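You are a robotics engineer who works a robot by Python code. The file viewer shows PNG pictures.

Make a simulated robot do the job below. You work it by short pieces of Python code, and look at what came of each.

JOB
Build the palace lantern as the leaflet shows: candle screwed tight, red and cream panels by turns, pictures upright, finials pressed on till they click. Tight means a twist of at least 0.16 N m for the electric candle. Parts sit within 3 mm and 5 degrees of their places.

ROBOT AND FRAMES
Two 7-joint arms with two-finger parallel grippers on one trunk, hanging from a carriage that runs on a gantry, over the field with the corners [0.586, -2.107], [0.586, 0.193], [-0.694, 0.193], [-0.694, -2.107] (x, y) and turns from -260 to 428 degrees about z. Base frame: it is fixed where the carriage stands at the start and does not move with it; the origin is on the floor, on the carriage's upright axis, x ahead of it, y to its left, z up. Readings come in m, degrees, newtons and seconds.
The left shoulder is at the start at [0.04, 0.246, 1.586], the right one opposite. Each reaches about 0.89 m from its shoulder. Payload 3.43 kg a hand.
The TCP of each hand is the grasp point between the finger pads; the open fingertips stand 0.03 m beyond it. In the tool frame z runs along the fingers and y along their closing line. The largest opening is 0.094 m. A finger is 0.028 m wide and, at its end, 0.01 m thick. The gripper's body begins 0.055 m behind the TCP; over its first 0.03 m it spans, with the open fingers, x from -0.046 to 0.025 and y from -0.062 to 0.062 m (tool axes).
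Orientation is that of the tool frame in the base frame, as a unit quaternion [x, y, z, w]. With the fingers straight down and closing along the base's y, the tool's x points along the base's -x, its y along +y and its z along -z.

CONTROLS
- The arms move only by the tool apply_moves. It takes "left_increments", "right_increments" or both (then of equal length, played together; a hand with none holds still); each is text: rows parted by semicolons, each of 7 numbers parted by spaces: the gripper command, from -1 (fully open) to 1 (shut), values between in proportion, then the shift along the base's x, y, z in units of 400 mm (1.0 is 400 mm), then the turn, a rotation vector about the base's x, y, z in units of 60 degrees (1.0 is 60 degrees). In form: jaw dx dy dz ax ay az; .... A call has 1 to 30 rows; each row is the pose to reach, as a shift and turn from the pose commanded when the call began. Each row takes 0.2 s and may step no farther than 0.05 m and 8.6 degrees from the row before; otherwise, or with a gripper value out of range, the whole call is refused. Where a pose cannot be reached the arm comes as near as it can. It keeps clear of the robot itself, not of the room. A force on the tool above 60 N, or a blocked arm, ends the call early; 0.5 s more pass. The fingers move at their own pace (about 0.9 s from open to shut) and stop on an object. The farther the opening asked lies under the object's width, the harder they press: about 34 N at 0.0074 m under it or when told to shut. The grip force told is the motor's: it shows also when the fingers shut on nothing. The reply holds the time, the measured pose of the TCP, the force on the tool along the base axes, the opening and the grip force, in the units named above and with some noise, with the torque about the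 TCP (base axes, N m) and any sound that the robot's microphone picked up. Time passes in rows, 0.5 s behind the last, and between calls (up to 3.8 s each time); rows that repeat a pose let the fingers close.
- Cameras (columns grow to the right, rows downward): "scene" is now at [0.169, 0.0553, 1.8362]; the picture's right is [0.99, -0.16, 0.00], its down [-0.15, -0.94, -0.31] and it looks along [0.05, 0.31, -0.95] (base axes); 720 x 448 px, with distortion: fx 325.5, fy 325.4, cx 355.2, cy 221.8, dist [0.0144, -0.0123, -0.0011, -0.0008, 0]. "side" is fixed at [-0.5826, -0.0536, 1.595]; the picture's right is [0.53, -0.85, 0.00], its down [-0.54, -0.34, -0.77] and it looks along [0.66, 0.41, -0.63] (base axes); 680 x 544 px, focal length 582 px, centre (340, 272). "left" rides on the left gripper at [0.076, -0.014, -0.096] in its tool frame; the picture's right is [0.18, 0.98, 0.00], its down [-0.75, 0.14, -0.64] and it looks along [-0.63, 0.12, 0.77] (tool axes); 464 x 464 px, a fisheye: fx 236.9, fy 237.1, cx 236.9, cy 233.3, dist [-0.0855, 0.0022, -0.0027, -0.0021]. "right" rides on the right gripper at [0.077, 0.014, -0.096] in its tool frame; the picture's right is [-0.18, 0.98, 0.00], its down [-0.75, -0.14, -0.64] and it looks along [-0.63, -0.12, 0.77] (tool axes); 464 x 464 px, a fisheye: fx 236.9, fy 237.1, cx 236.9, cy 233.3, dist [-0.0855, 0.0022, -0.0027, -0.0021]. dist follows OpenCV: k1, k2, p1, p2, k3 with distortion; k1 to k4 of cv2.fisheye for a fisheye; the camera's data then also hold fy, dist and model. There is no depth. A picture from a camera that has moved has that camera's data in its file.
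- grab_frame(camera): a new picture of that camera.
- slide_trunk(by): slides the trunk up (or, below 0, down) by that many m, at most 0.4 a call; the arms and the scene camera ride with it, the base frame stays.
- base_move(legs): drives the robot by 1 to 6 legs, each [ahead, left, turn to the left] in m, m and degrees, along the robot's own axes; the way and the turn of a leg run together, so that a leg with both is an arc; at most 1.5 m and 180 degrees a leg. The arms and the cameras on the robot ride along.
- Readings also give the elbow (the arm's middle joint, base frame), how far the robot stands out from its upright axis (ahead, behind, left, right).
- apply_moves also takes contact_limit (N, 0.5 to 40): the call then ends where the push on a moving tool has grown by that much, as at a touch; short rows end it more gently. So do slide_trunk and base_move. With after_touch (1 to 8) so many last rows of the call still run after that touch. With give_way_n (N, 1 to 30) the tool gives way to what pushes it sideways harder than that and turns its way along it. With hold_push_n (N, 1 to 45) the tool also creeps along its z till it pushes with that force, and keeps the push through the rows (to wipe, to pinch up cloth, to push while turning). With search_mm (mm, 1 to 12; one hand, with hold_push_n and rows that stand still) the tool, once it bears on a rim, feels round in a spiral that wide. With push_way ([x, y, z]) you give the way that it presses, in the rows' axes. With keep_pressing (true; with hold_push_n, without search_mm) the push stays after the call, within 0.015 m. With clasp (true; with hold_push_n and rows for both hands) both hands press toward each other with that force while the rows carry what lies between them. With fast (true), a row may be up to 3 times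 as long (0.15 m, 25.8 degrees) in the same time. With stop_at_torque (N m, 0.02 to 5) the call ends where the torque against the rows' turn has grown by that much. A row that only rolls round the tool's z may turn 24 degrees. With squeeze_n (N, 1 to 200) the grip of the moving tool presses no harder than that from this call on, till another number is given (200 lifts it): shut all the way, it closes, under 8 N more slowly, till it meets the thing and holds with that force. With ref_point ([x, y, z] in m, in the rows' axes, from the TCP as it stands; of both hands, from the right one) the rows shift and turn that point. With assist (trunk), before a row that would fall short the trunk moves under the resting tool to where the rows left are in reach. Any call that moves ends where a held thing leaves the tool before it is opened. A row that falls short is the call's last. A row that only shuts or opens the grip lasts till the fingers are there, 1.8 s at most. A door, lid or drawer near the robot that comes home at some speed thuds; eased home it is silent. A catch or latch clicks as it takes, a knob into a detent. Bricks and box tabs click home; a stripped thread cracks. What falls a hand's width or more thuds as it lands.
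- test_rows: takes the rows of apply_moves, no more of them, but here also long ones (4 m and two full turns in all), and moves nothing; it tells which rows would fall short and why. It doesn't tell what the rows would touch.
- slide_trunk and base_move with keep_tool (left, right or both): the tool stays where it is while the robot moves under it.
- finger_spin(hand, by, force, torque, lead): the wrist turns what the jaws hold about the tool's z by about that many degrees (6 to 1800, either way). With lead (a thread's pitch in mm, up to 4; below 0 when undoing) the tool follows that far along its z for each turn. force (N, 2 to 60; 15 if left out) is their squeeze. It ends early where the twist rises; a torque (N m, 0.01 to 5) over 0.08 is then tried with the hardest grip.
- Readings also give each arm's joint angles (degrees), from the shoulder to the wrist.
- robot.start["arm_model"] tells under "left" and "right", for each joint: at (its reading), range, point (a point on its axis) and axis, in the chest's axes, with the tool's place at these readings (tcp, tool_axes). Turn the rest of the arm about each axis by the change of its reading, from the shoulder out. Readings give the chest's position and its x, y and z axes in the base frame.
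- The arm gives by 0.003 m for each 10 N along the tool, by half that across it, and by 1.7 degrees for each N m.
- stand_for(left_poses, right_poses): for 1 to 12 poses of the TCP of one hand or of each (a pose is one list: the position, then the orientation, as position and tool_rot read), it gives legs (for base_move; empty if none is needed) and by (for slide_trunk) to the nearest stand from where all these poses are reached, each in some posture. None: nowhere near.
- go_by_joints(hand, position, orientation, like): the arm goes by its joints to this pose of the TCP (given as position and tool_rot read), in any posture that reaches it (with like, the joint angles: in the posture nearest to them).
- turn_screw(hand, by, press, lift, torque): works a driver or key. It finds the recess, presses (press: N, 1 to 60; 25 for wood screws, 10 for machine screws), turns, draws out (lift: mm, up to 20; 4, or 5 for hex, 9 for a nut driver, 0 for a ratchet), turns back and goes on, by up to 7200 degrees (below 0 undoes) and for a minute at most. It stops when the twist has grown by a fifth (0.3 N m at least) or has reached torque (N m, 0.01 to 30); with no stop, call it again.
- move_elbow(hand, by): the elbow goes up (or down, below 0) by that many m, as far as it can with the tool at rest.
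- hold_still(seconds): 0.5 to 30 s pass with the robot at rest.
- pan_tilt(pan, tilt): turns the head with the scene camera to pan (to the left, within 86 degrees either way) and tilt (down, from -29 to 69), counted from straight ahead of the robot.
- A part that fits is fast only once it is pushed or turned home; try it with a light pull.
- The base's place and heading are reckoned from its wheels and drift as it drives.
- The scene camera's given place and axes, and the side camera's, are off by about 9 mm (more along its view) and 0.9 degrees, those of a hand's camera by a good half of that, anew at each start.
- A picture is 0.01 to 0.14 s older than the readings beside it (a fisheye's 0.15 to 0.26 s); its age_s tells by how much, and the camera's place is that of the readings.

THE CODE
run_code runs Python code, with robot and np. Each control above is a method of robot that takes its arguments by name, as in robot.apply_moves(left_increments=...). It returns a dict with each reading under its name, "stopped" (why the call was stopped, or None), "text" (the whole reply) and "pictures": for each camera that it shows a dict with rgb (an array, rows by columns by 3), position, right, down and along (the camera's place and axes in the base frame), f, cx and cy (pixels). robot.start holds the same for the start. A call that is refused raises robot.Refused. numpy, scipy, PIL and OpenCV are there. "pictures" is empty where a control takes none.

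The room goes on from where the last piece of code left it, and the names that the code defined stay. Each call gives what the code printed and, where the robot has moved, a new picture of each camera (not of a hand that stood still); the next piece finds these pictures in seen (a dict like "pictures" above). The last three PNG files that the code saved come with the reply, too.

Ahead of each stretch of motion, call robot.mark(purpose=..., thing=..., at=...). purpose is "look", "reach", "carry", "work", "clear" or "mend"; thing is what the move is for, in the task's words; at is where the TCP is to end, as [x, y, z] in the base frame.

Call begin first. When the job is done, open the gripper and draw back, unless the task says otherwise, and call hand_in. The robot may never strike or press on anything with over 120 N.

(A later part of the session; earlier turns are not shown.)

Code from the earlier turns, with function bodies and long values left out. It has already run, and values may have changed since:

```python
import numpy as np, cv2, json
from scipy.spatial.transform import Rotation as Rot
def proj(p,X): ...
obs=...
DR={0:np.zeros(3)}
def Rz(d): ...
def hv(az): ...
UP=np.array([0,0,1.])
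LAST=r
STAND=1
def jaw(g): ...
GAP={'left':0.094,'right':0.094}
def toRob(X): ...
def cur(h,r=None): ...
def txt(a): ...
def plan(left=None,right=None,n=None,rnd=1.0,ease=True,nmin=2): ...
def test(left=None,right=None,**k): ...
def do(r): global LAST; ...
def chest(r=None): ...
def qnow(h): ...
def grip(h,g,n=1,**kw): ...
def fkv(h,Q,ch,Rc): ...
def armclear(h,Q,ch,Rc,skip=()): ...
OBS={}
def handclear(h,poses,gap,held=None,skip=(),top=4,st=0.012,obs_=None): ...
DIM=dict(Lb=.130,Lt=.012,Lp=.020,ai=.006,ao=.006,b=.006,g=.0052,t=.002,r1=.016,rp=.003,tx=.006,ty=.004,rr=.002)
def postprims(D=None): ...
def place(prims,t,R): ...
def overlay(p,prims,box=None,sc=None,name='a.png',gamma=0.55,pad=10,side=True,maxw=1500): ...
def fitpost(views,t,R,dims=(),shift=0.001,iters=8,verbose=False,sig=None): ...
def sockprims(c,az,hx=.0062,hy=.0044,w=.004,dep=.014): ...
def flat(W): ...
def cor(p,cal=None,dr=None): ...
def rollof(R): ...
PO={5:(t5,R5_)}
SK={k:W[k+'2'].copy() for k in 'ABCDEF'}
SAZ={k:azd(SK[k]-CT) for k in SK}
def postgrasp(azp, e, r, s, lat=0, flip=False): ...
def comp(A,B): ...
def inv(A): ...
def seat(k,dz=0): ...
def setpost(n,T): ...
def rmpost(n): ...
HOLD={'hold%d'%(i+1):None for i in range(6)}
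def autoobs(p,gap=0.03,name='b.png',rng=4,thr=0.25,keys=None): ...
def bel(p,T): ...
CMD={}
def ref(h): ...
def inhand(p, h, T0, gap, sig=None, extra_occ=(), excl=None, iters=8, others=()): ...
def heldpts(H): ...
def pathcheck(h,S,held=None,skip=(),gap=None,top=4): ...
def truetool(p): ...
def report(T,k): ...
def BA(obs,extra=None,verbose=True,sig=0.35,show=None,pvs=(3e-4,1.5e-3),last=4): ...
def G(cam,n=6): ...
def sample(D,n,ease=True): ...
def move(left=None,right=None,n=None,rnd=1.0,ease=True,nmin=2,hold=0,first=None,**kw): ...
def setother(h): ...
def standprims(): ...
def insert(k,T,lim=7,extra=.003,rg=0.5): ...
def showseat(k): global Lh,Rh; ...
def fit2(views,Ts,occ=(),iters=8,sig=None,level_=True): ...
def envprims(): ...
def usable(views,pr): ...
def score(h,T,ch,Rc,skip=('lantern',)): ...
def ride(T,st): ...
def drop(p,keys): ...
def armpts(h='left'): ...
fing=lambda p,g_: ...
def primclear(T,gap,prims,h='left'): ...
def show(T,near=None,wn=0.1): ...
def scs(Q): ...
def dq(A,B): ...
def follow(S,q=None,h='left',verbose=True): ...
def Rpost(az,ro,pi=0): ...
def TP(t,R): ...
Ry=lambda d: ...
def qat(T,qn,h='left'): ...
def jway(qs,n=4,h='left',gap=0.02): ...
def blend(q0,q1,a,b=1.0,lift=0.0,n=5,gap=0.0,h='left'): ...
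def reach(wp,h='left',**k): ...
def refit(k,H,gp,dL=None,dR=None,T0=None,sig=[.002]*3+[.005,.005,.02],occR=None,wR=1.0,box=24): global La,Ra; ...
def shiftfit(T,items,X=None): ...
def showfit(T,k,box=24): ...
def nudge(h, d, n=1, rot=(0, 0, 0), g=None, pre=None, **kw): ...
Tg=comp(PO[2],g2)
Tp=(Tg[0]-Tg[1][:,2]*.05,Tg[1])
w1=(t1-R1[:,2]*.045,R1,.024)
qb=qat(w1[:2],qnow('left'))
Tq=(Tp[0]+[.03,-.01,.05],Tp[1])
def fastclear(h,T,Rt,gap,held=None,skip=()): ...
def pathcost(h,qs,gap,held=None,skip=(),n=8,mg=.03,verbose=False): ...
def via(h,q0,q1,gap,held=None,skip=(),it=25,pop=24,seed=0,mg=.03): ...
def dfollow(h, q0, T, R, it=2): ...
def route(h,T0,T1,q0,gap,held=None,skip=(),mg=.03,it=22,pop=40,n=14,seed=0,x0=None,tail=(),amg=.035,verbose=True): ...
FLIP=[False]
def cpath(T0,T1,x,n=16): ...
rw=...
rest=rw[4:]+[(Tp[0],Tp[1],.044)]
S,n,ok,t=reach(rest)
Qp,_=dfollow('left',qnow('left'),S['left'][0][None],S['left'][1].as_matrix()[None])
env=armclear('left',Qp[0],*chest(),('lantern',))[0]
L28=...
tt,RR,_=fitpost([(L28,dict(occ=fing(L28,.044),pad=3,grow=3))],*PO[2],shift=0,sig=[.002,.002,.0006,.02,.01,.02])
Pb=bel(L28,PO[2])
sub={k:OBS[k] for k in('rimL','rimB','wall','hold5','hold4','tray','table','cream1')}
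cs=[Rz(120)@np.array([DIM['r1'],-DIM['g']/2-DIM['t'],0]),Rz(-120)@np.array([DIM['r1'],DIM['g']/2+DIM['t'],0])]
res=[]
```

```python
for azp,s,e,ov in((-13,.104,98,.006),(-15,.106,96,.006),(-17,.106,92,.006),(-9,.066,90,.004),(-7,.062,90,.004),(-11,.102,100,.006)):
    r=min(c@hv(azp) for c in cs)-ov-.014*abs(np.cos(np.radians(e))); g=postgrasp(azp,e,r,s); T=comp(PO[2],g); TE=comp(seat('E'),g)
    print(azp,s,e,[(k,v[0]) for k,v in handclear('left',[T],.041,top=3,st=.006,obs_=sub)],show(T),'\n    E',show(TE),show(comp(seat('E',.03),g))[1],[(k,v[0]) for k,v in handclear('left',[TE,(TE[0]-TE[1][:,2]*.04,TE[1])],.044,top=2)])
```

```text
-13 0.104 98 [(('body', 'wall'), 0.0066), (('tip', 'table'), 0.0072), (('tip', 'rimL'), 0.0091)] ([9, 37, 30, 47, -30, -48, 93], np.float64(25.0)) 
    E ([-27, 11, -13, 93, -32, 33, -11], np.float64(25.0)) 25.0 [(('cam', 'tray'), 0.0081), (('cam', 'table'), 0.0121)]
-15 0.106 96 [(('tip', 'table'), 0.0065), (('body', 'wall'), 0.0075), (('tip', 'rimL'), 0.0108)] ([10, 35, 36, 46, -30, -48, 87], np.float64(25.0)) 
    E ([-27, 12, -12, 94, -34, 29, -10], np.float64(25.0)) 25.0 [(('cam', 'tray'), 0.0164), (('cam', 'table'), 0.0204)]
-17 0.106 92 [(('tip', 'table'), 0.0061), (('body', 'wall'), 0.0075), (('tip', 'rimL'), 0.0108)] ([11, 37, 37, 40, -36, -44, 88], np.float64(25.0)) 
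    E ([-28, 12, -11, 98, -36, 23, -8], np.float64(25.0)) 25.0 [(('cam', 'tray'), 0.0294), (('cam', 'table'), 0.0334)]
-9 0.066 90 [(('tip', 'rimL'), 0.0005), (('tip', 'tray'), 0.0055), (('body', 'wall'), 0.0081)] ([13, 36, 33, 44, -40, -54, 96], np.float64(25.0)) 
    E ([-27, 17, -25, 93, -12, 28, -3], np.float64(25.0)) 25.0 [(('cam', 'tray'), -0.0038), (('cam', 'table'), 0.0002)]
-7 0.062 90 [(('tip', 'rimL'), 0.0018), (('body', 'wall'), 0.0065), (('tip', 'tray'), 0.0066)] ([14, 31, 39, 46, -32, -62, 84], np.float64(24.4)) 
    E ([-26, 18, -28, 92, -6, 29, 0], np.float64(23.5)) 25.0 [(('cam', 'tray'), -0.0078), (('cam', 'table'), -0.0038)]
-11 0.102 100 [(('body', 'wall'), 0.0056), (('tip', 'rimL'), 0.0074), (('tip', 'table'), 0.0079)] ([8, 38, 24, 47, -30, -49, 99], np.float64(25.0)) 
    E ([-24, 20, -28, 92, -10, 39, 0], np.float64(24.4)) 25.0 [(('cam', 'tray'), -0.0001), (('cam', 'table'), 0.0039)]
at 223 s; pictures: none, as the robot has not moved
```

```python
azp,s,e,ov=-15.5,.107,95,.006
r=min(c@hv(azp) for c in cs)-ov-.014*abs(np.cos(np.radians(e))); g2=postgrasp(azp,e,r,s); Tg=comp(Pb,g2)
wp=[(Tg[0]-Tg[1][:,2]*.028,Tg[1],.042),(Tg[0],Tg[1],.042)]
S=test(wp); pathcheck('left',S,gap=.042,top=6)
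robot.mark(purpose='reach',thing='post',at=[float(v) for v in toRob(Tg[0])])
move(wp,n=6,contact_limit=4)
L29=G('left'); Hh=inhand(L29,'left',comp(inv(cur('left')),Pb),.042,sig=[.002]*3+[.02,.02,.03]); print(Hh[0],inv(g2)[0],np.degrees(Rot.from_matrix(Hh[1]@g2[1]).as_rotvec()))
for c in cs: print('corner in tool',((Hh[0]+Hh[1]@(c+UP*s))*1000).round(1))
overlay(L29,place(postprims(),*comp(cur('left'),Hh)),name='a.png',pad=25)
```

```text
rows 2 every row is in reach
[(('tip', 'post2'), (0.0022, 1)), (('tip', 'table'), (0.0064, 1)), (('finger', 'post2'), (0.007, 1)), (('body', 'wall'), (0.0073, 1)), (('tip', 'rimL'), (0.0123, 1)), (('tip', 'tray'), (0.0135, 1))]
t 226.3 stopped: None
  left [-0.2405, 0.5952, 0.9046] F [-0.1, 0.1, -0.3] T [0.01, 0.01, -0.02] gap 0.0424 grip 0.0 q [11.9, 31.0, 43.6, 45.8, -24.9, -51.2, 74.1]
  left joints allow a turn about the tool's z of: [360.0, -260.0] | chest position: [0.2311, -0.0988, 1.4669]
  err mm [-1.3 -0.6 -0.1] deg [ 0.34  0.09 -0.12]
cost 870 rms 0.0436 dx [-1.71 -0.07  0.56] [-0.26 -0.13 -0.28] sd [0.19 0.06 0.14] [0.07 0.25 0.29] shifts []
[ 0.106  -0.0004  0.0087] [ 0.1054 -0.      0.0075] [-0.0164  0.3515  0.0682]
corner in tool [  0.2 -15.2  25.8]
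corner in tool [-0.6 15.7 17.3]
at 226 s; pictures: scene, left, side, a.png
```

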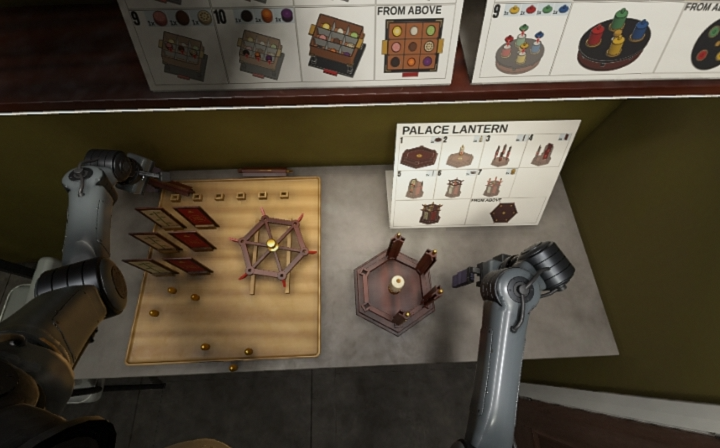

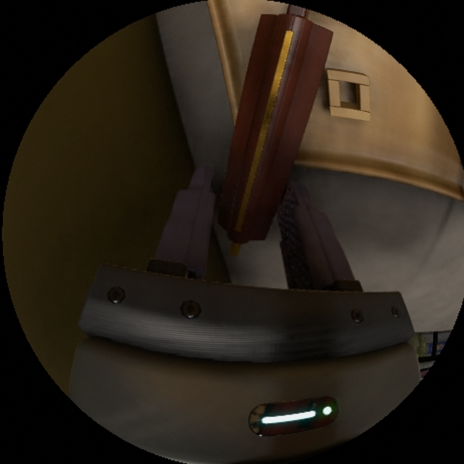

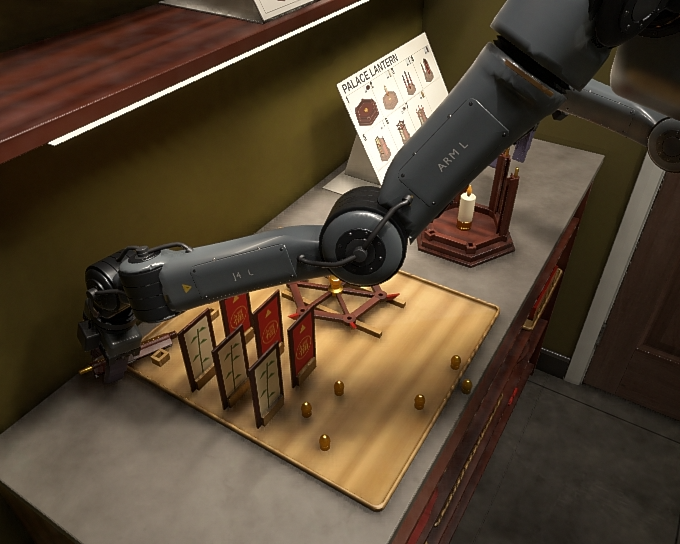

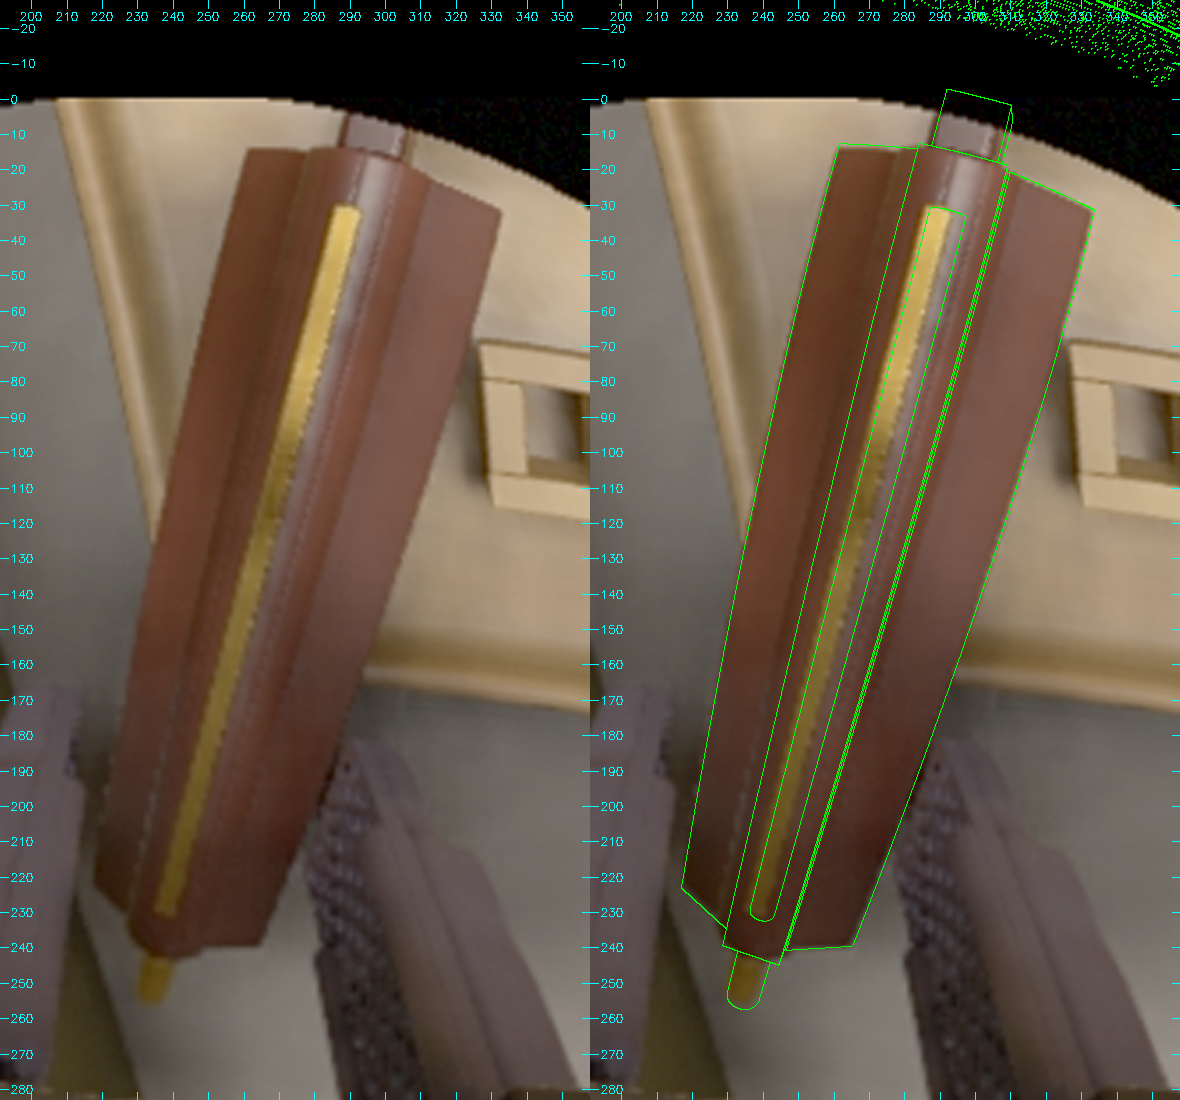

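```python
t1,R1=ref('left'); d=Rz(-np.degrees(DR[STAND][2]))@R1[:,2]*.002/.4
r=robot.apply_moves(left_increments=txt(np.array([np.r_[jaw(.042),d,0,0,0],np.r_[1,d,0,0,0],np.r_[1,d,0,0,0],np.r_[1,d,0,0,0]])),squeeze_n=25); do(r); GAP['left']=0.0; CMD['left']=(CMD['left'][0]+d*.4,CMD['left'][1]) if 'left' in CMD else None
gp=LAST['left_finger_gap']
L30=G('left'); H=inhand(L30,'left',(Hh[0]-[0,0,.002],Hh[1]),gp+.0005,sig=[.001]*3+[.02,.02,.06]); print(H[0],np.degrees(Rot.from_matrix(H[1]@g2[1]).as_rotvec()))
for c in cs: print('corner in tool',((H[0]+H[1]@(c+UP*s))*1000).round(1))
overlay(L30,place(postprims(),*comp(cur('left'),H)),name='a.png',box=(190,0,350,280))
```

```text
t 228.2 stopped: None
  left [-0.2387, 0.5967, 0.9031] F [0.8, 0.3, 1.1] T [0.03, -0.01, 0.01] gap 0.0272 grip 18.2 q [12.2, 31.2, 43.3, 44.9, -24.5, -50.7, 73.8]
  left joints allow a turn about the tool's z of: [360.0, -250.0] | chest position: [0.2311, -0.0988, 1.4669]
cost 829 rms 0.0444 dx [-0.41 -0.78 -1.3 ] [0.11 3.05 2.66] sd [0.25 0.07 0.23] [0.08 0.33 0.38] shifts []
[0.1076 0.0013 0.0101] [-2.6027 -2.6181  1.0132]
corner in tool [  1.2 -14.6  22.4]
corner in tool [ 0.3 15.9 12.5]
at 228 s; pictures: scene, left, side, a.png
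```

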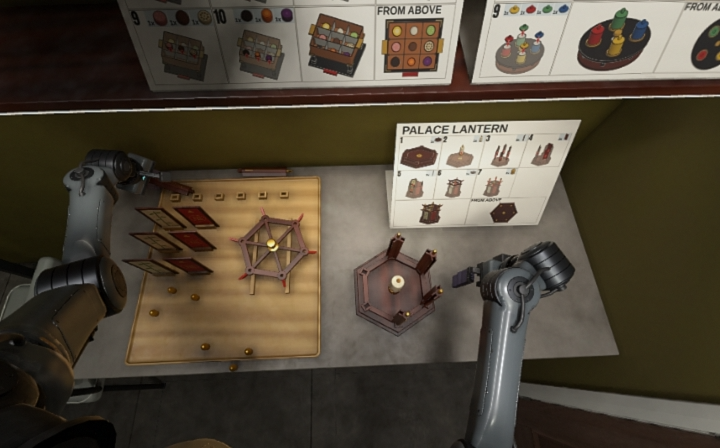

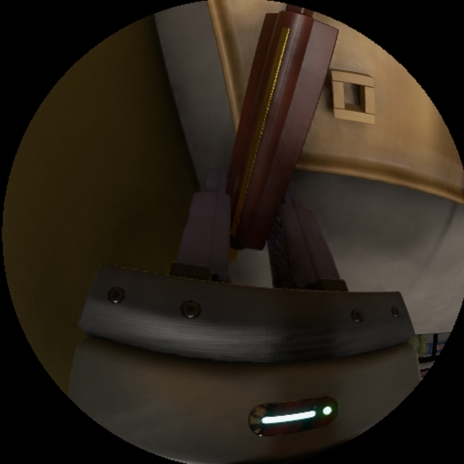

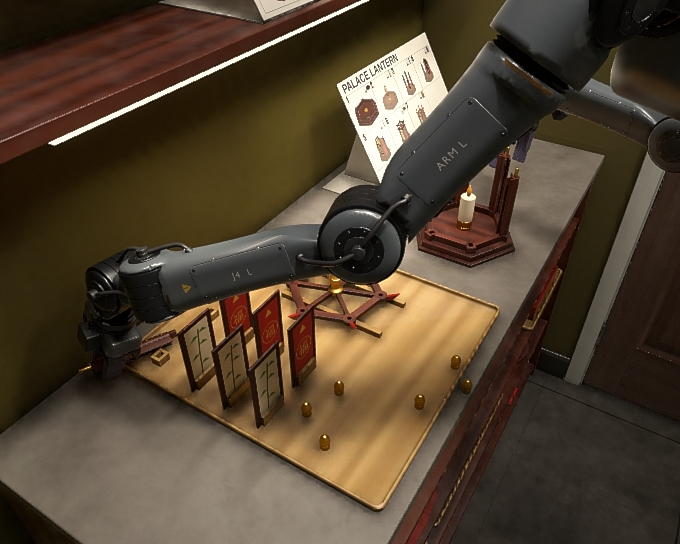

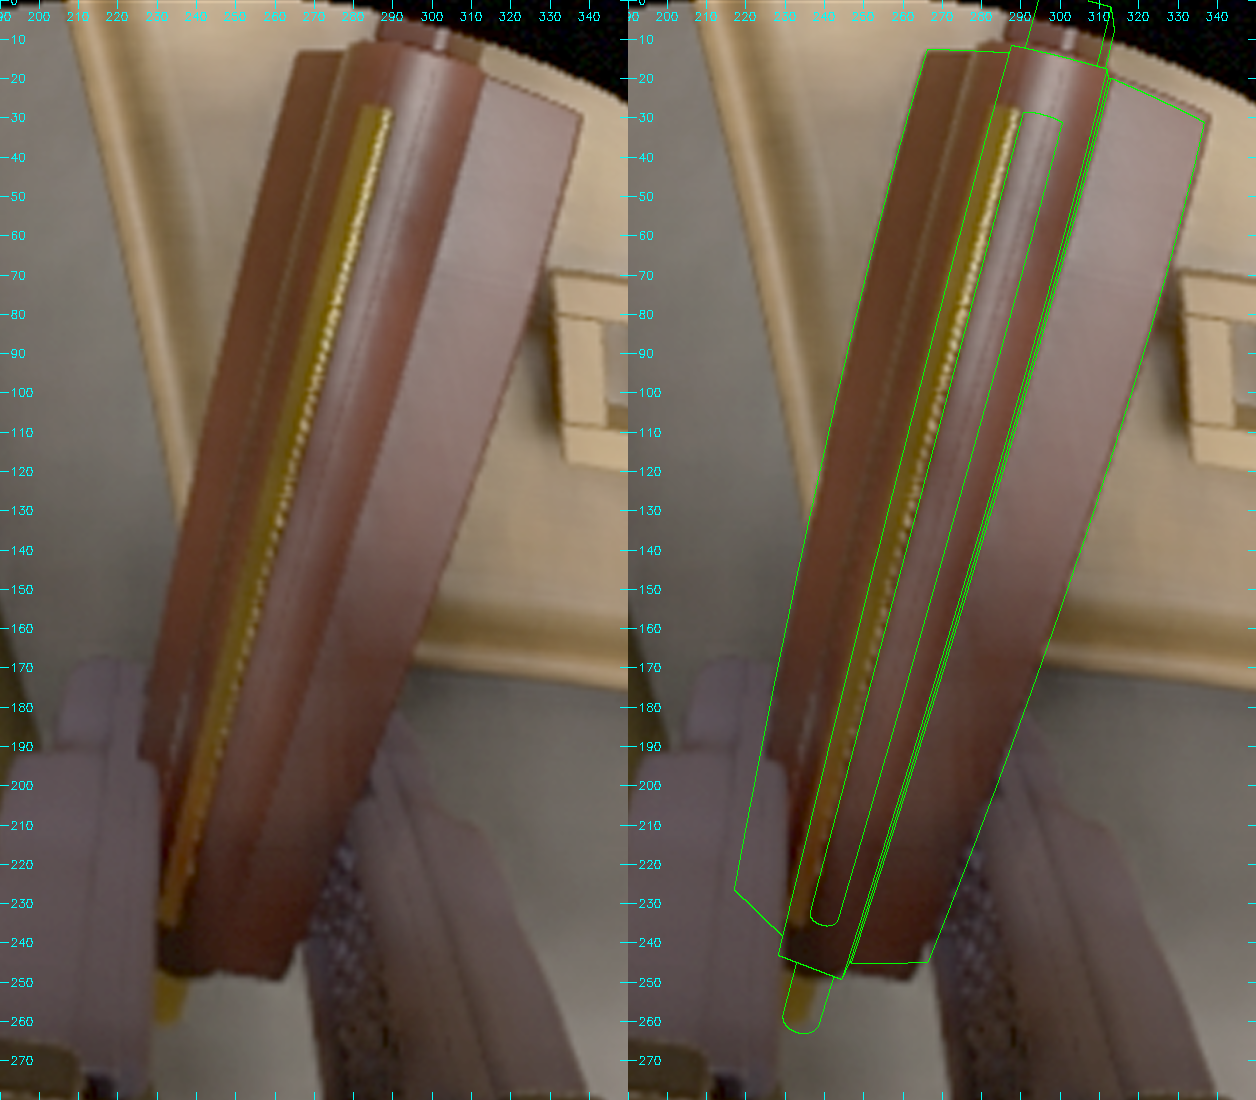

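```python
grip('left',0.0,n=2,squeeze_n=25); gp=LAST['left_finger_gap']
L31=G('left'); best_=None
for dr in(-15,-33):
    H0=comp(H,(np.zeros(3),Rz(-dr-2.6)))
    Hn=inhand(L31,'left',H0,gp+.0005,sig=[.002]*3+[.03,.03,.1],iters=12); z=-(Hn[1].T@[0,0,1.]); print(Hn[0],'azp',np.degrees(np.arctan2(z[1],z[0])))
    if best_ is None: best_=Hn
    if gp<.026 and dr==-33: best_=Hn
H=best_
for c in cs: print('corner in tool',((H[0]+H[1]@(c+UP*s))*1000).round(1))
overlay(L31,place(postprims(),*comp(cur('left'),H)),name='a.png',box=(190,0,350,280))
```

```text
t 228.7 stopped: None
  left [-0.2387, 0.5967, 0.9031] F [0.2, 0.3, 1.5] T [0.0, 0.03, -0.01] gap 0.0272 grip 18.6 q [12.2, 31.2, 43.3, 44.9, -24.5, -50.7, 73.8]
  left joints allow a turn about the tool's z of: [360.0, -250.0] | chest position: [0.2311, -0.0988, 1.4669]
cost 914 rms 0.0478 dx [ 0.56  0.17 -2.38] [  0.36   4.38 -11.17] sd [0.23 0.1  0.37] [0.13 0.43 0.64] shifts []
[0.1099 0.0026 0.0143] azp -19.34230320683622
cost 825 rms 0.0470 dx [-1.27 -1.84  1.31] [-2.2  -1.98  1.45] sd [0.25 0.21 0.39] [0.3  0.36 0.71] shifts []
[0.106  0.0034 0.0063] azp -49.98502210008268
corner in tool [  3.4 -15.9  19.2]
corner in tool [ 2.5 14.3  8.6]
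at 229 s; pictures: scene, side, a.png
```

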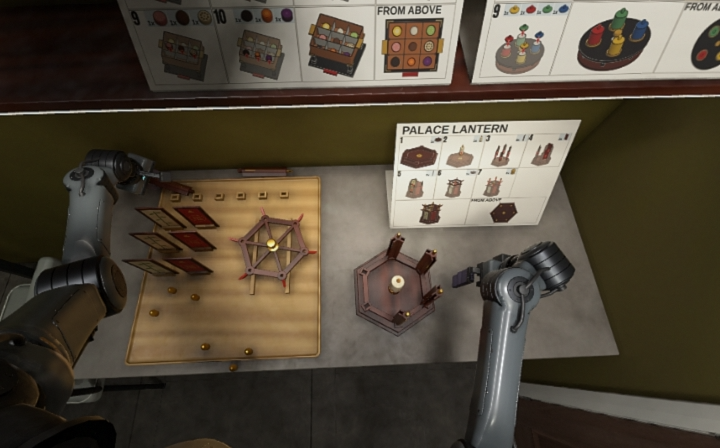

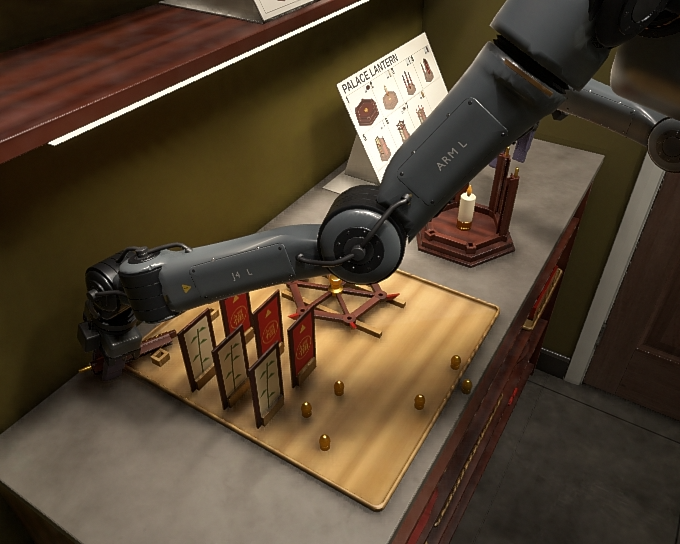

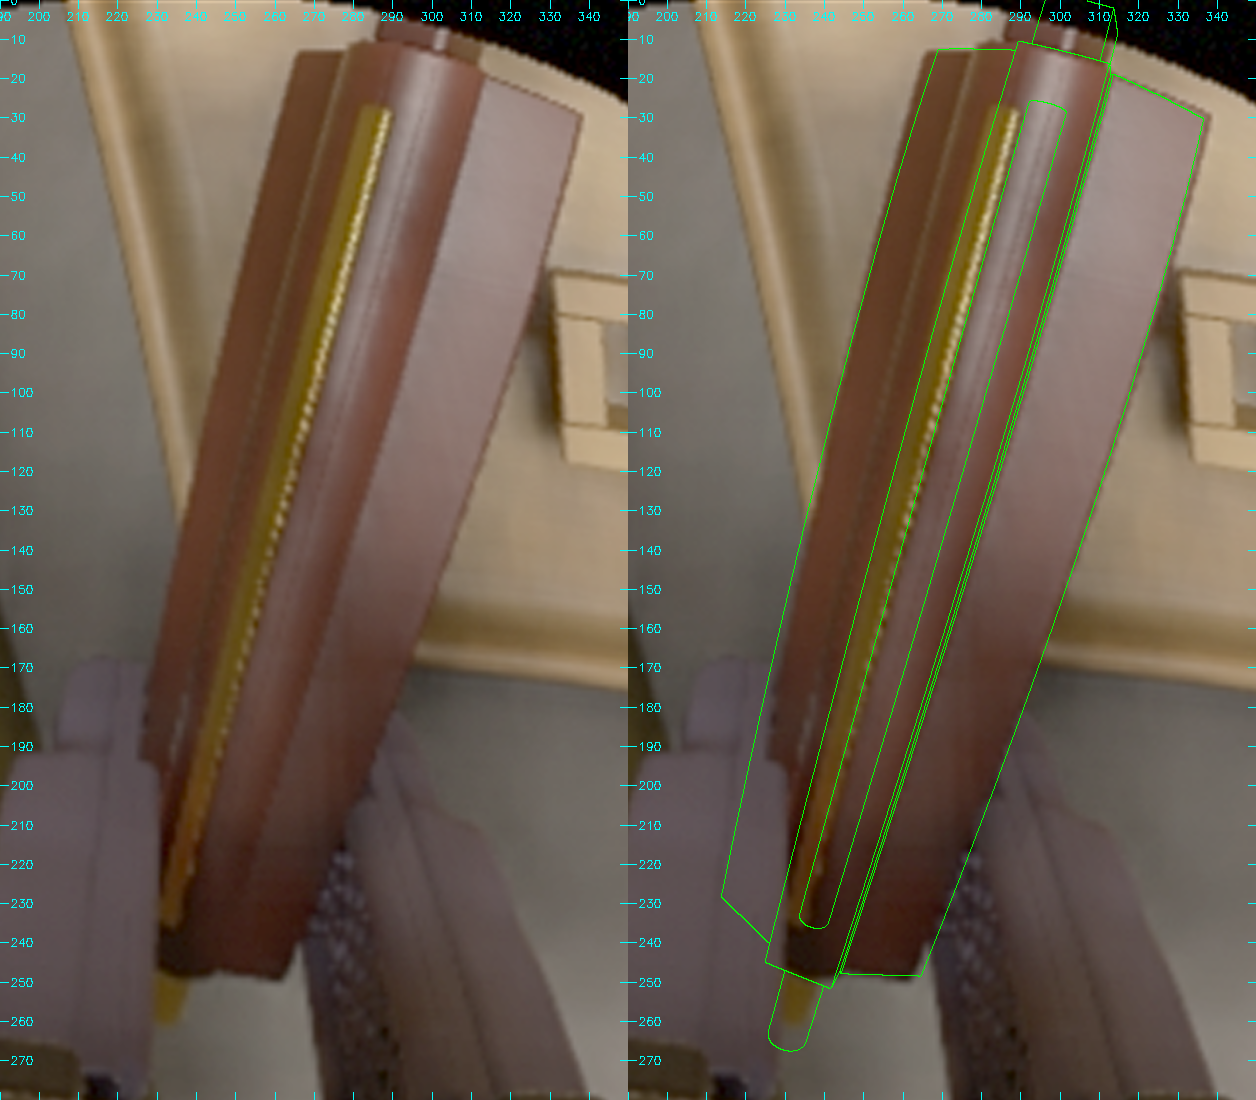

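```python
from scipy.optimize import least_squares
print(DIM)
def qraw(p): q=dict(p); q.pop('pv',None); return cor(q)
Tt=cur('left'); q31=qraw(L31); q29=qraw(L29); T29=truetool({k:v for k,v in L29.items() if k!='pv'})
Lb=DIM['Lb']
def feats(y): return dict(p0=cs[0],m0=cs[1],p1=cs[0]+UP*Lb,m1=cs[1]+UP*Lb,g0=np.array([y[0],0,y[1]]),g1=np.array([y[0],0,Lb-y[1]]),pin=UP*y[2])
o29=dict(p0=(261.5,14),m0=(333,32),p1=(217.5,222),m1=(265,239.5),g0=(289.3,30.5),g1=(237.5,230.5),pin=(233.5,254))
o31=dict(p0=(266,13),m0=(338.5,29),m1=(262,250),g0=(286,27.5),g1=(232,236),pin=(231.5,258.5))
A29=comp(T29,Hh); A31=comp(Tt,comp((Hh[0]-[0,0,.002],Hh[1]),(np.zeros(3),Rz(17))))
def f(x):
    F=feats(x[12:]); r=[]
    for q,A,d,o in((q29,A29,x[:6],o29),(q31,A31,x[6:12],o31)):
        t,R=A[0]+d[:3],Rot.from_rotvec(d[3:]).as_matrix()@A[1]
        r+=[proj(q,t+R@F[k])[0]-v for k,v in o.items()]
    return np.r_[np.concatenate(r)/.6,x[:3]/.0005,x[3:6]/.01]
o=least_squares(f,np.r_[np.zeros(12),.008,.0104,.147],x_scale=.001); print(o.fun.round(1),o.x[12:]*1000)
d=o.x[6:12]; Hn=comp(inv(Tt),(A31[0]+d[:3],Rot.from_rotvec(d[3:]).as_matrix()@A31[1])); z=-(Hn[1].T@[0,0,1.]); print(Hn[0],'azp',np.degrees(np.arctan2(z[1],z[0])),Hn[1][:,2])
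for c in cs+[Rz(-120)@np.array([DIM['r1'],-.0054,0]),np.zeros(3)]: print('corner in tool',((Hn[0]+Hn[1]@(c+UP*s))*1000).round(1))
overlay(L31,place(postprims(),*comp(cur('left'),Hn)),name='a.png',box=(190,0,350,280))
```

```text
{'Lb': 0.13, 'Lt': 0.013, 'Lp': 0.019, 'ai': 0.007, 'ao': 0.007, 'b': 0.005, 'g': 0.0058, 't': 0.0025, 'r1': 0.0154, 'rp': 0.0031, 'tx': 0.0056, 'ty': 0.0038, 'rr': 0.002}
[-1.  -1.3 -0.7 -0.7 -1.1 -0.1 -0.5 -0.8  2.1  0.8  0.9  1.4  0.3 -0.3  0.1 -0.6 -0.1  0.3 -0.1 -0.  -0.1  0.3 -0.1 -0.4  0.2  0.5 -0.7  1.  -0.7 -2.1  0.3
  0.2] [  8.573    9.8919 150.132 ]
[ 0.105  -0.0013  0.0024] azp -32.6882176700527 [-0.9937 -0.0038  0.1117]
corner in tool [  0.  -13.6  25.5]
corner in tool [-2.  13.4  8.3]
corner in tool [-0.8 13.9 19. ]
corner in tool [-1.3 -1.7 14.4]
at 229 s; pictures: a.png
```

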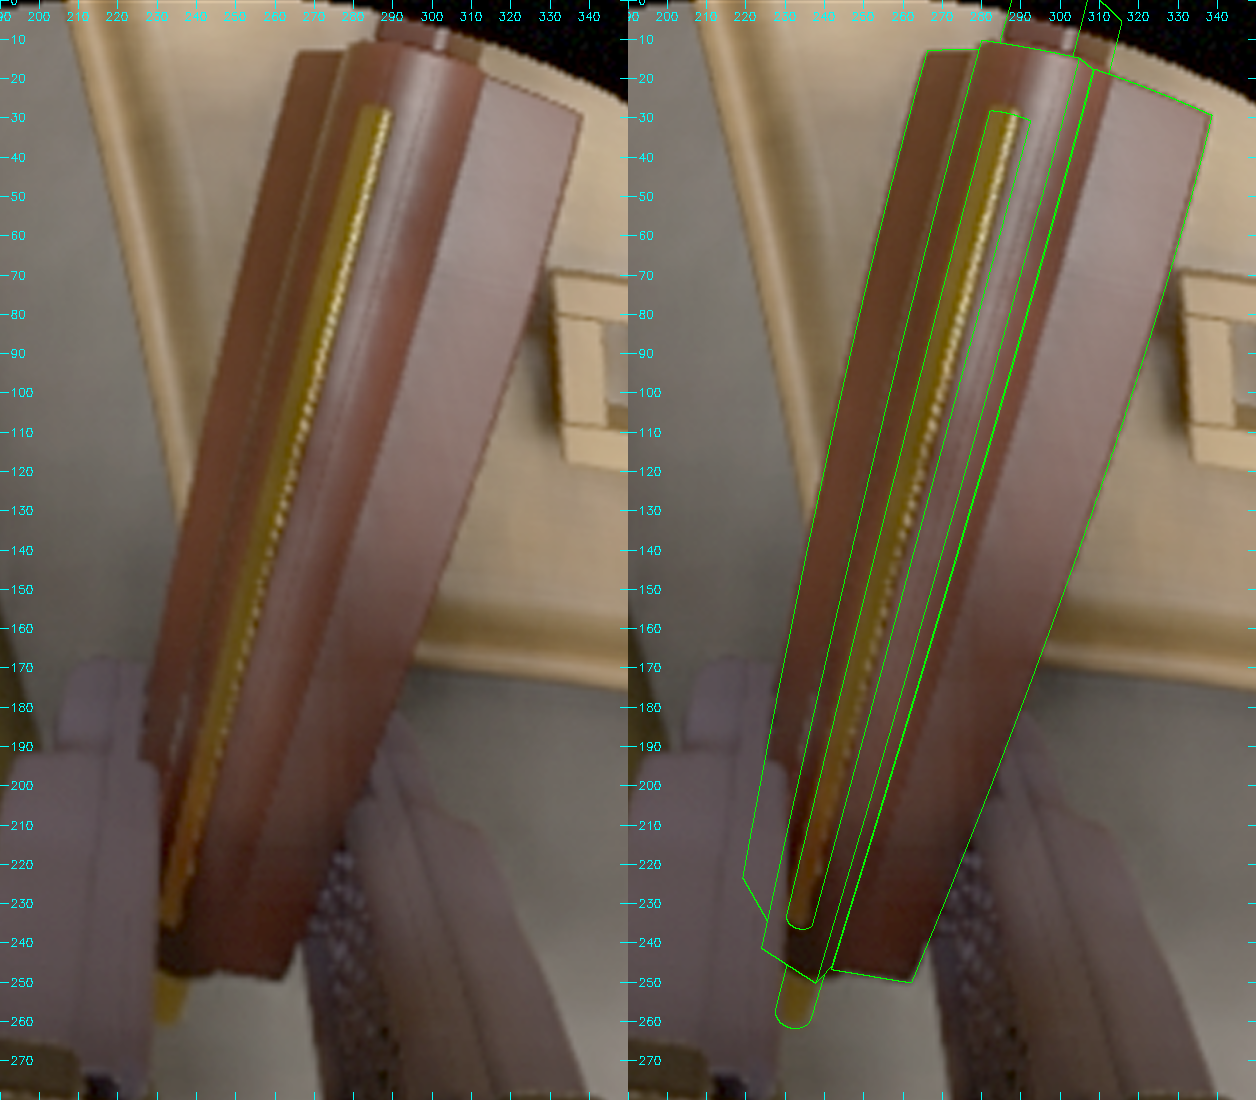

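```python
DIM['rc']=.0076; DIM['rg']=.0084
def postprims(D=None):
    D=D or DIM; I=np.eye(3); Lb=D['Lb']
    P=[('cyl',np.array([0,0,Lb/2]),I,np.array([D['rc'],D['rc'],Lb/2])),
       ('box',np.array([0,0,-D['Lt']/2]),I,np.array([D['tx'],D['ty'],D['Lt']/2]))]
    for s in(1,-1):
        Rw=Rz(120*s)
        for w in(1,-1): P.append(('box',Rw@np.array([(D['r1']+.003)/2,w*(D['g']+D['t'])/2,Lb/2]),Rw,np.array([(D['r1']-.003)/2,D['t']/2,Lb/2])))
    P.append(('cyl',np.array([0,0,Lb+D['Lp']/2]),I,np.array([D['rp'],D['rp'],D['Lp']/2])))
    P.append(('box',np.array([D['rg']-.001,0,Lb/2]),I,np.array([.001,.0014,Lb/2-.01])))
    return P
H=inhand(L31,'left',Hn,gp+.0005,sig=[.0007]*3+[.01,.01,.02],iters=10); z=-(H[1].T@[0,0,1.]); print(H[0],'azp',np.degrees(np.arctan2(z[1],z[0])))
for c in cs+[Rz(-120)@np.array([DIM['r1'],-.0054,0]),np.zeros(3)]: print('corner in tool',((H[0]+H[1]@(c+UP*s))*1000).round(1))
overlay(L31,place(postprims(),*comp(cur('left'),H)),name='a.png',box=(190,0,350,280))
rmpost(2); setother('left'); t1,R1=ref('left'); Rs=seat('E')[1]
Th=comp(seat('E',.021),inv(H)); Tq=comp(seat('E',.05),inv(H)); Tq=(Tq[0]-Tq[1][:,2]*.012,Tq[1]); print(Th,show(Th))
w1=(t1+[0,-.008,.05],R1,0.0); qb=dfollow('left',qnow('left'),w1[0][None,None],w1[1][None,None],4)[0][0,0]
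for fl in(False,True):
    FLIP[0]=fl; rw,bx,Q=route('left',w1[:2],Tq,qb,.028,heldpts(H),tail=[Th,comp(seat('E'),inv(H))],it=28); FLIP[0]=False
    wp=[w1]+[(a,b,0.0) for a,b,c in rw]+[(Th[0],Th[1],0.0)]; S,n,ok,t=reach(wp); print(n,ok,t); print(np.array([w[0] for w in rw]).round(3))
    if ok: break
```

```text
cost 776 rms 0.0409 dx [0.3  0.28 0.33] [-0.04 -0.34  0.96] sd [0.13 0.08 0.19] [0.11 0.19 0.24] shifts []
[ 0.1047 -0.0019  0.002 ] azp -33.66542807479341
corner in tool [ -0.3 -13.7  25.8]
corner in tool [-2.4 13.   8.2]
corner in tool [-1.1 13.7 18.9]
corner in tool [-1.6 -2.  14.5]
(array([0.3385, 0.2231, 1.0219]), array([[ 0.1168,  0.0569,  0.9915],
       [-0.0078,  0.9984, -0.0564],
       [-0.9931, -0.0011,  0.117 ]])) ([-17, 14, -7, 91, -58, 27, -9], np.float64(25.0))
len 0.70 turn 162 dj 152 hand +0.000 env 0.066 body 0.130 lim 23 j2 14 pen 0.00 qend [-12.  28. -28.  89. -33.  37.   2.]
25 True every row is in reach
[[-0.146  0.567  0.998]
 [-0.06   0.534  1.026]
 [ 0.022  0.492  1.042]
 [ 0.097  0.443  1.048]
 [ 0.165  0.389  1.048]
 [ 0.227  0.333  1.046]
 [ 0.281  0.277  1.046]
 [ 0.327  0.224  1.049]]
at 229 s; pictures: scene, side, a.png
```

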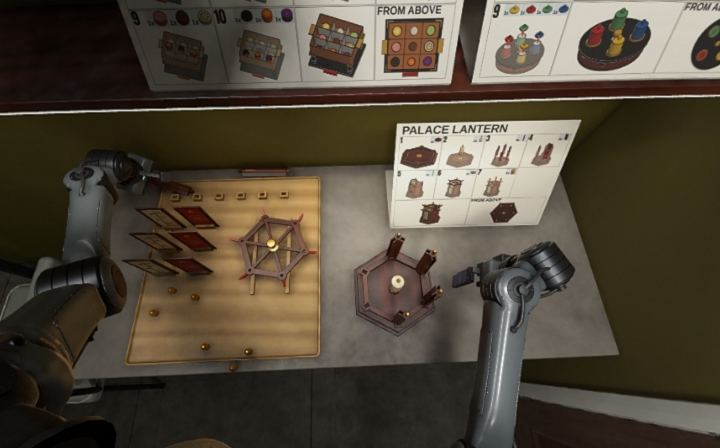

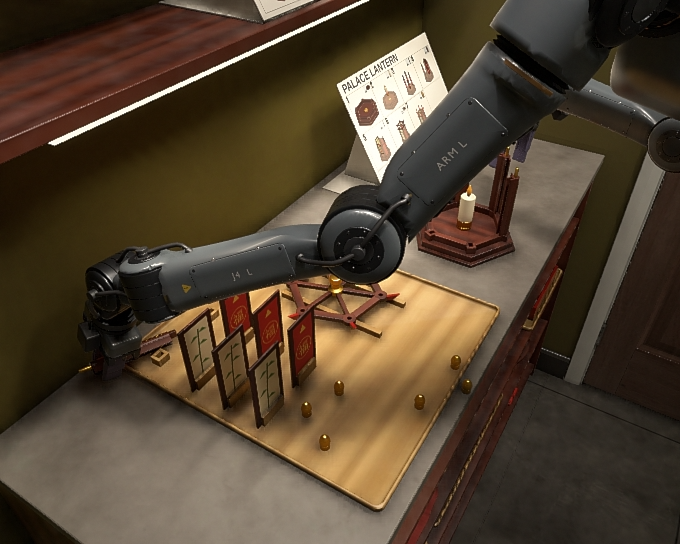

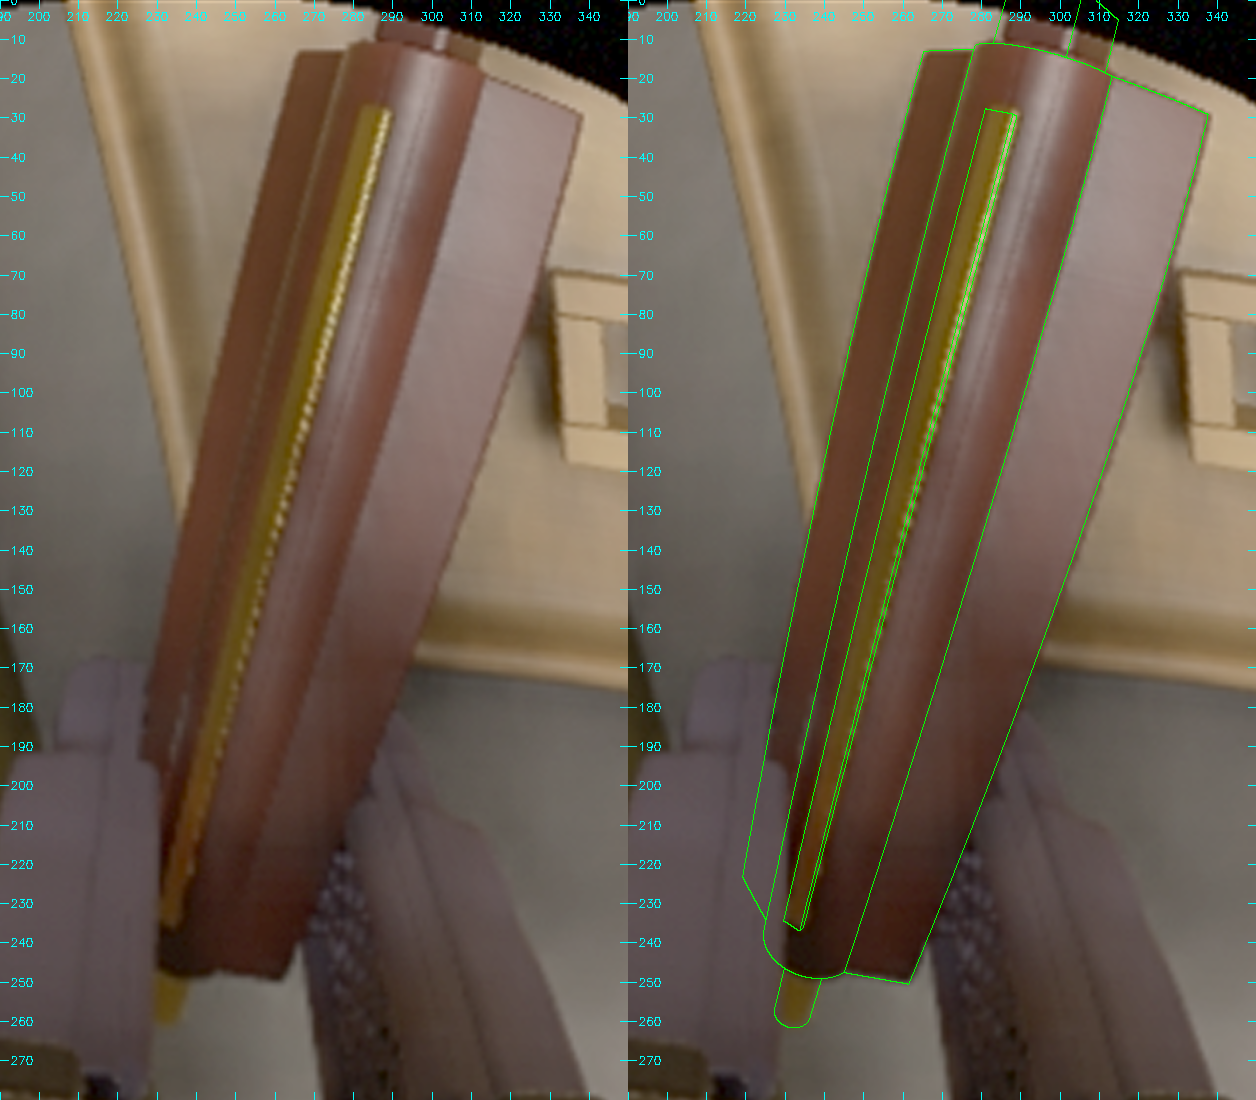

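```python
Th=comp(seat('E',.028),inv(H)); wp=[w1]+[(a,b,0.0) for a,b,c in rw]+[(Th[0],Th[1],0.0)]
S,n,ok,t=reach(wp,nmin=27); pathcheck('left',S,heldpts(H),gap=.028,top=6); print(ok,handclear('left',[comp(seat('E',-.003),inv(H))],.028,top=3))
robot.mark(purpose='carry',thing='post',at=[float(v) for v in toRob(comp(seat('E'),inv(H))[0])])
move(wp,nmin=27); gp=LAST['left_finger_gap']
Lh,Rh=G('left'),G('right')
H2=inhand(Lh,'left',H,gp+.0005,sig=[.001]*3+[.02,.02,.03],iters=10); z=-(H2[1].T@[0,0,1.]); print(H2[0],'azp',np.degrees(np.arctan2(z[1],z[0])))
T=comp(cur('left'),H2); report(T,'E'); La,Ra=Lh,Rh; showfit(T,'E',32)
```

```text
[(('body', 'wall'), (0.0107, 0)), (('held', 'base'), (0.0162, 26)), (('held', 'hold5'), (0.0179, 0)), (('held', 'hold4'), (0.0189, 0)), (('tip', 'wall'), (0.0231, 0)), (('tip', 'rimL'), (0.0238, 0))]
True [(('cam', 'tray'), (0.017, 0)), (('cam', 'table'), (0.021, 0)), (('tip', 'postD'), (0.0423, 0))]
t 234.4 stopped: None
  left [0.3382, 0.2239, 1.0301] F [0.0, -0.3, -0.2] T [-0.02, -0.02, 0.0] gap 0.0272 grip 18.2 q [-15.7, 26.9, -22.7, 95.9, -36.7, 32.6, 2.5]
  left joints allow a turn about the tool's z of: [210.0, -190.0] | chest position: [0.231, -0.0988, 1.467]
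  err mm [ 0.5 -0.   1.2] deg [ 0.02  0.31 -0.01]
cost 1316 rms 0.0559 dx [ 0.05 -0.26 -1.37] [ 0.16  0.73 -1.79] sd [0.16 0.08 0.33] [0.09 0.21 0.36] shifts []
[ 0.1061 -0.0014  0.0024] azp -31.8472408894456
tenon tip - socket mm [ 0.67  0.52 14.78] (rad,tan) [-0.84 -0.11] rot [ 0.24 -0.4  -1.8 ]
at 234 s; pictures: scene, left, side, a.png
```

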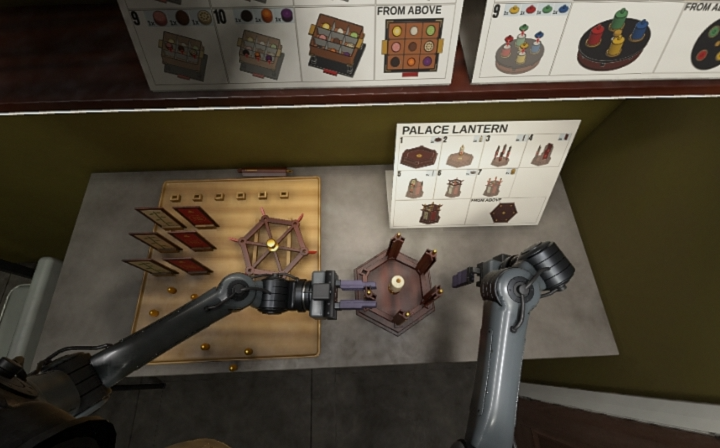

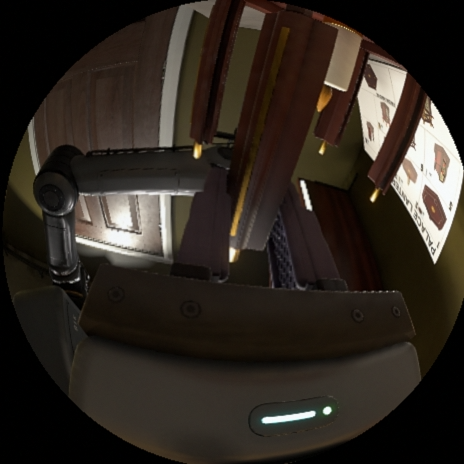

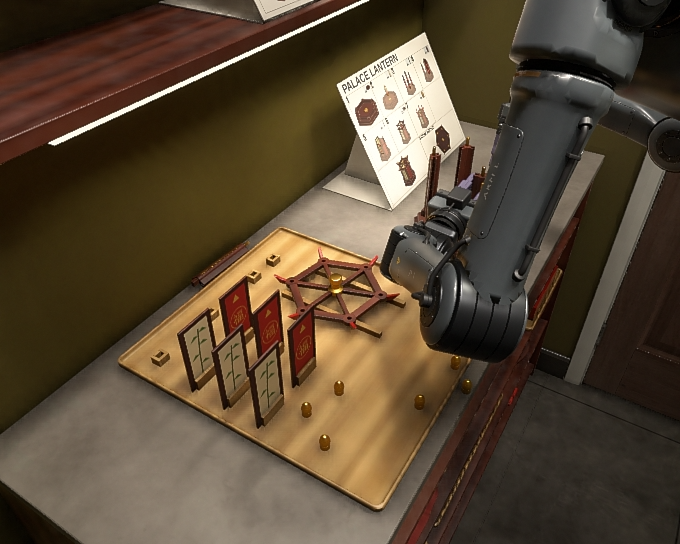

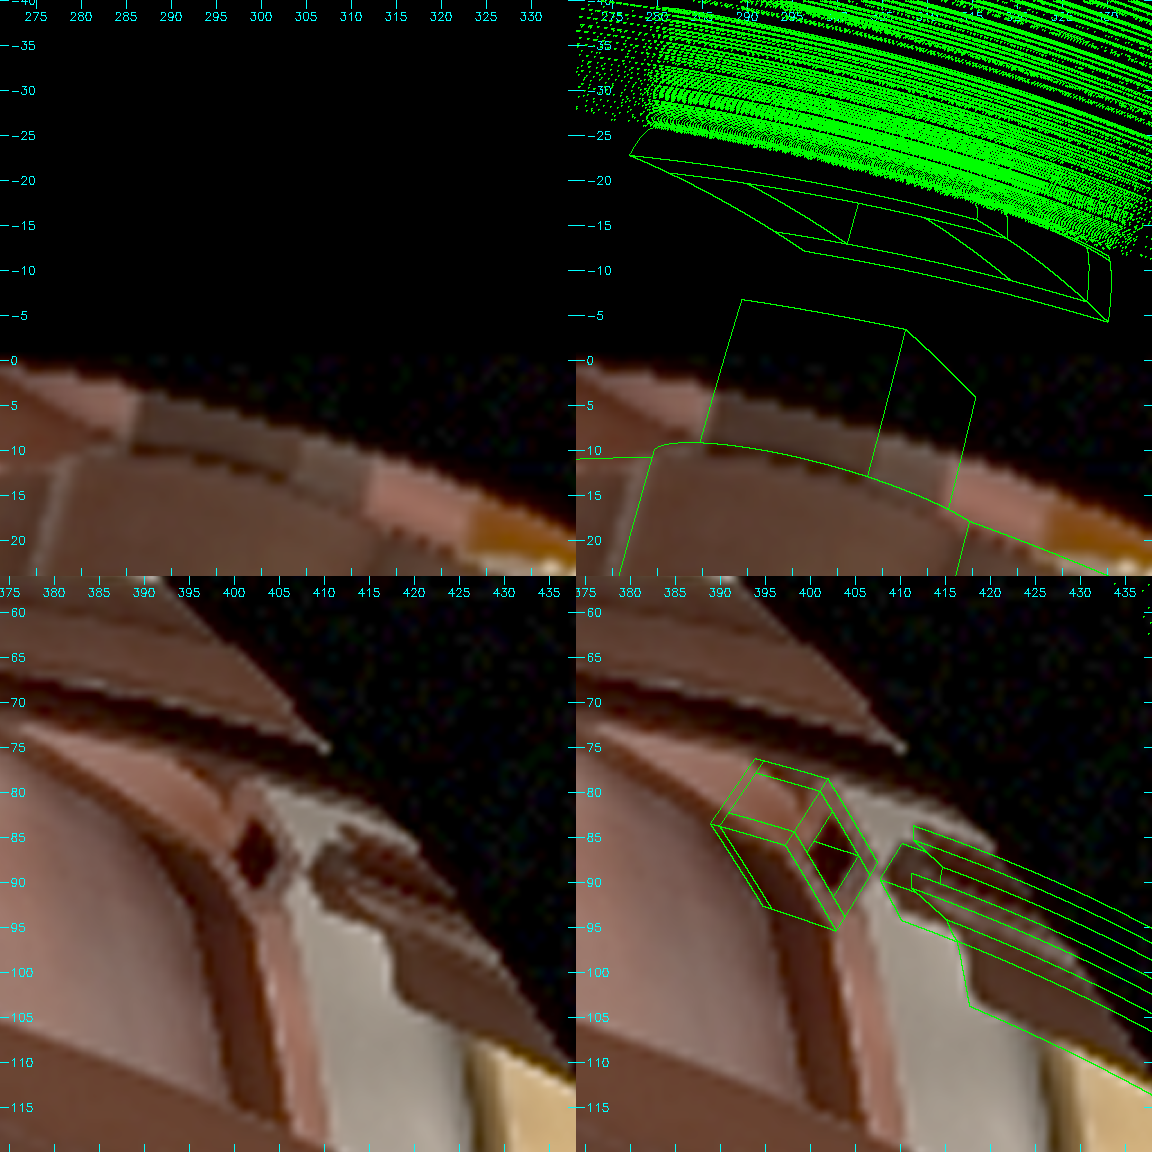

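```python
pr=standprims()+sum([sockprims(SK[k],SAZ[k]) for k in 'ABCD'],[])+place(postprims(),*T)
overlay(Lh,pr,name='a.png',box=(170,0,440,215),sc=3.4,gamma=.45,side=True)
overlay(Rh,pr,name='b.png',box=(390,72,440,112),sc=14,gamma=.55)
def curq(h):
    T,Rt,P,A=fkv(h,qnow(h)[None],*chest()); return T[0],Rt[0]
print(cur('left')[0],curq('left')[0],ref('left')[0],Th[0])
```

```text
[0.339  0.2231 1.0301] [0.3383 0.223  1.0293] [0.3386 0.2231 1.0292] [0.3385 0.2231 1.0289]
at 234 s; pictures: a.png, b.png
```

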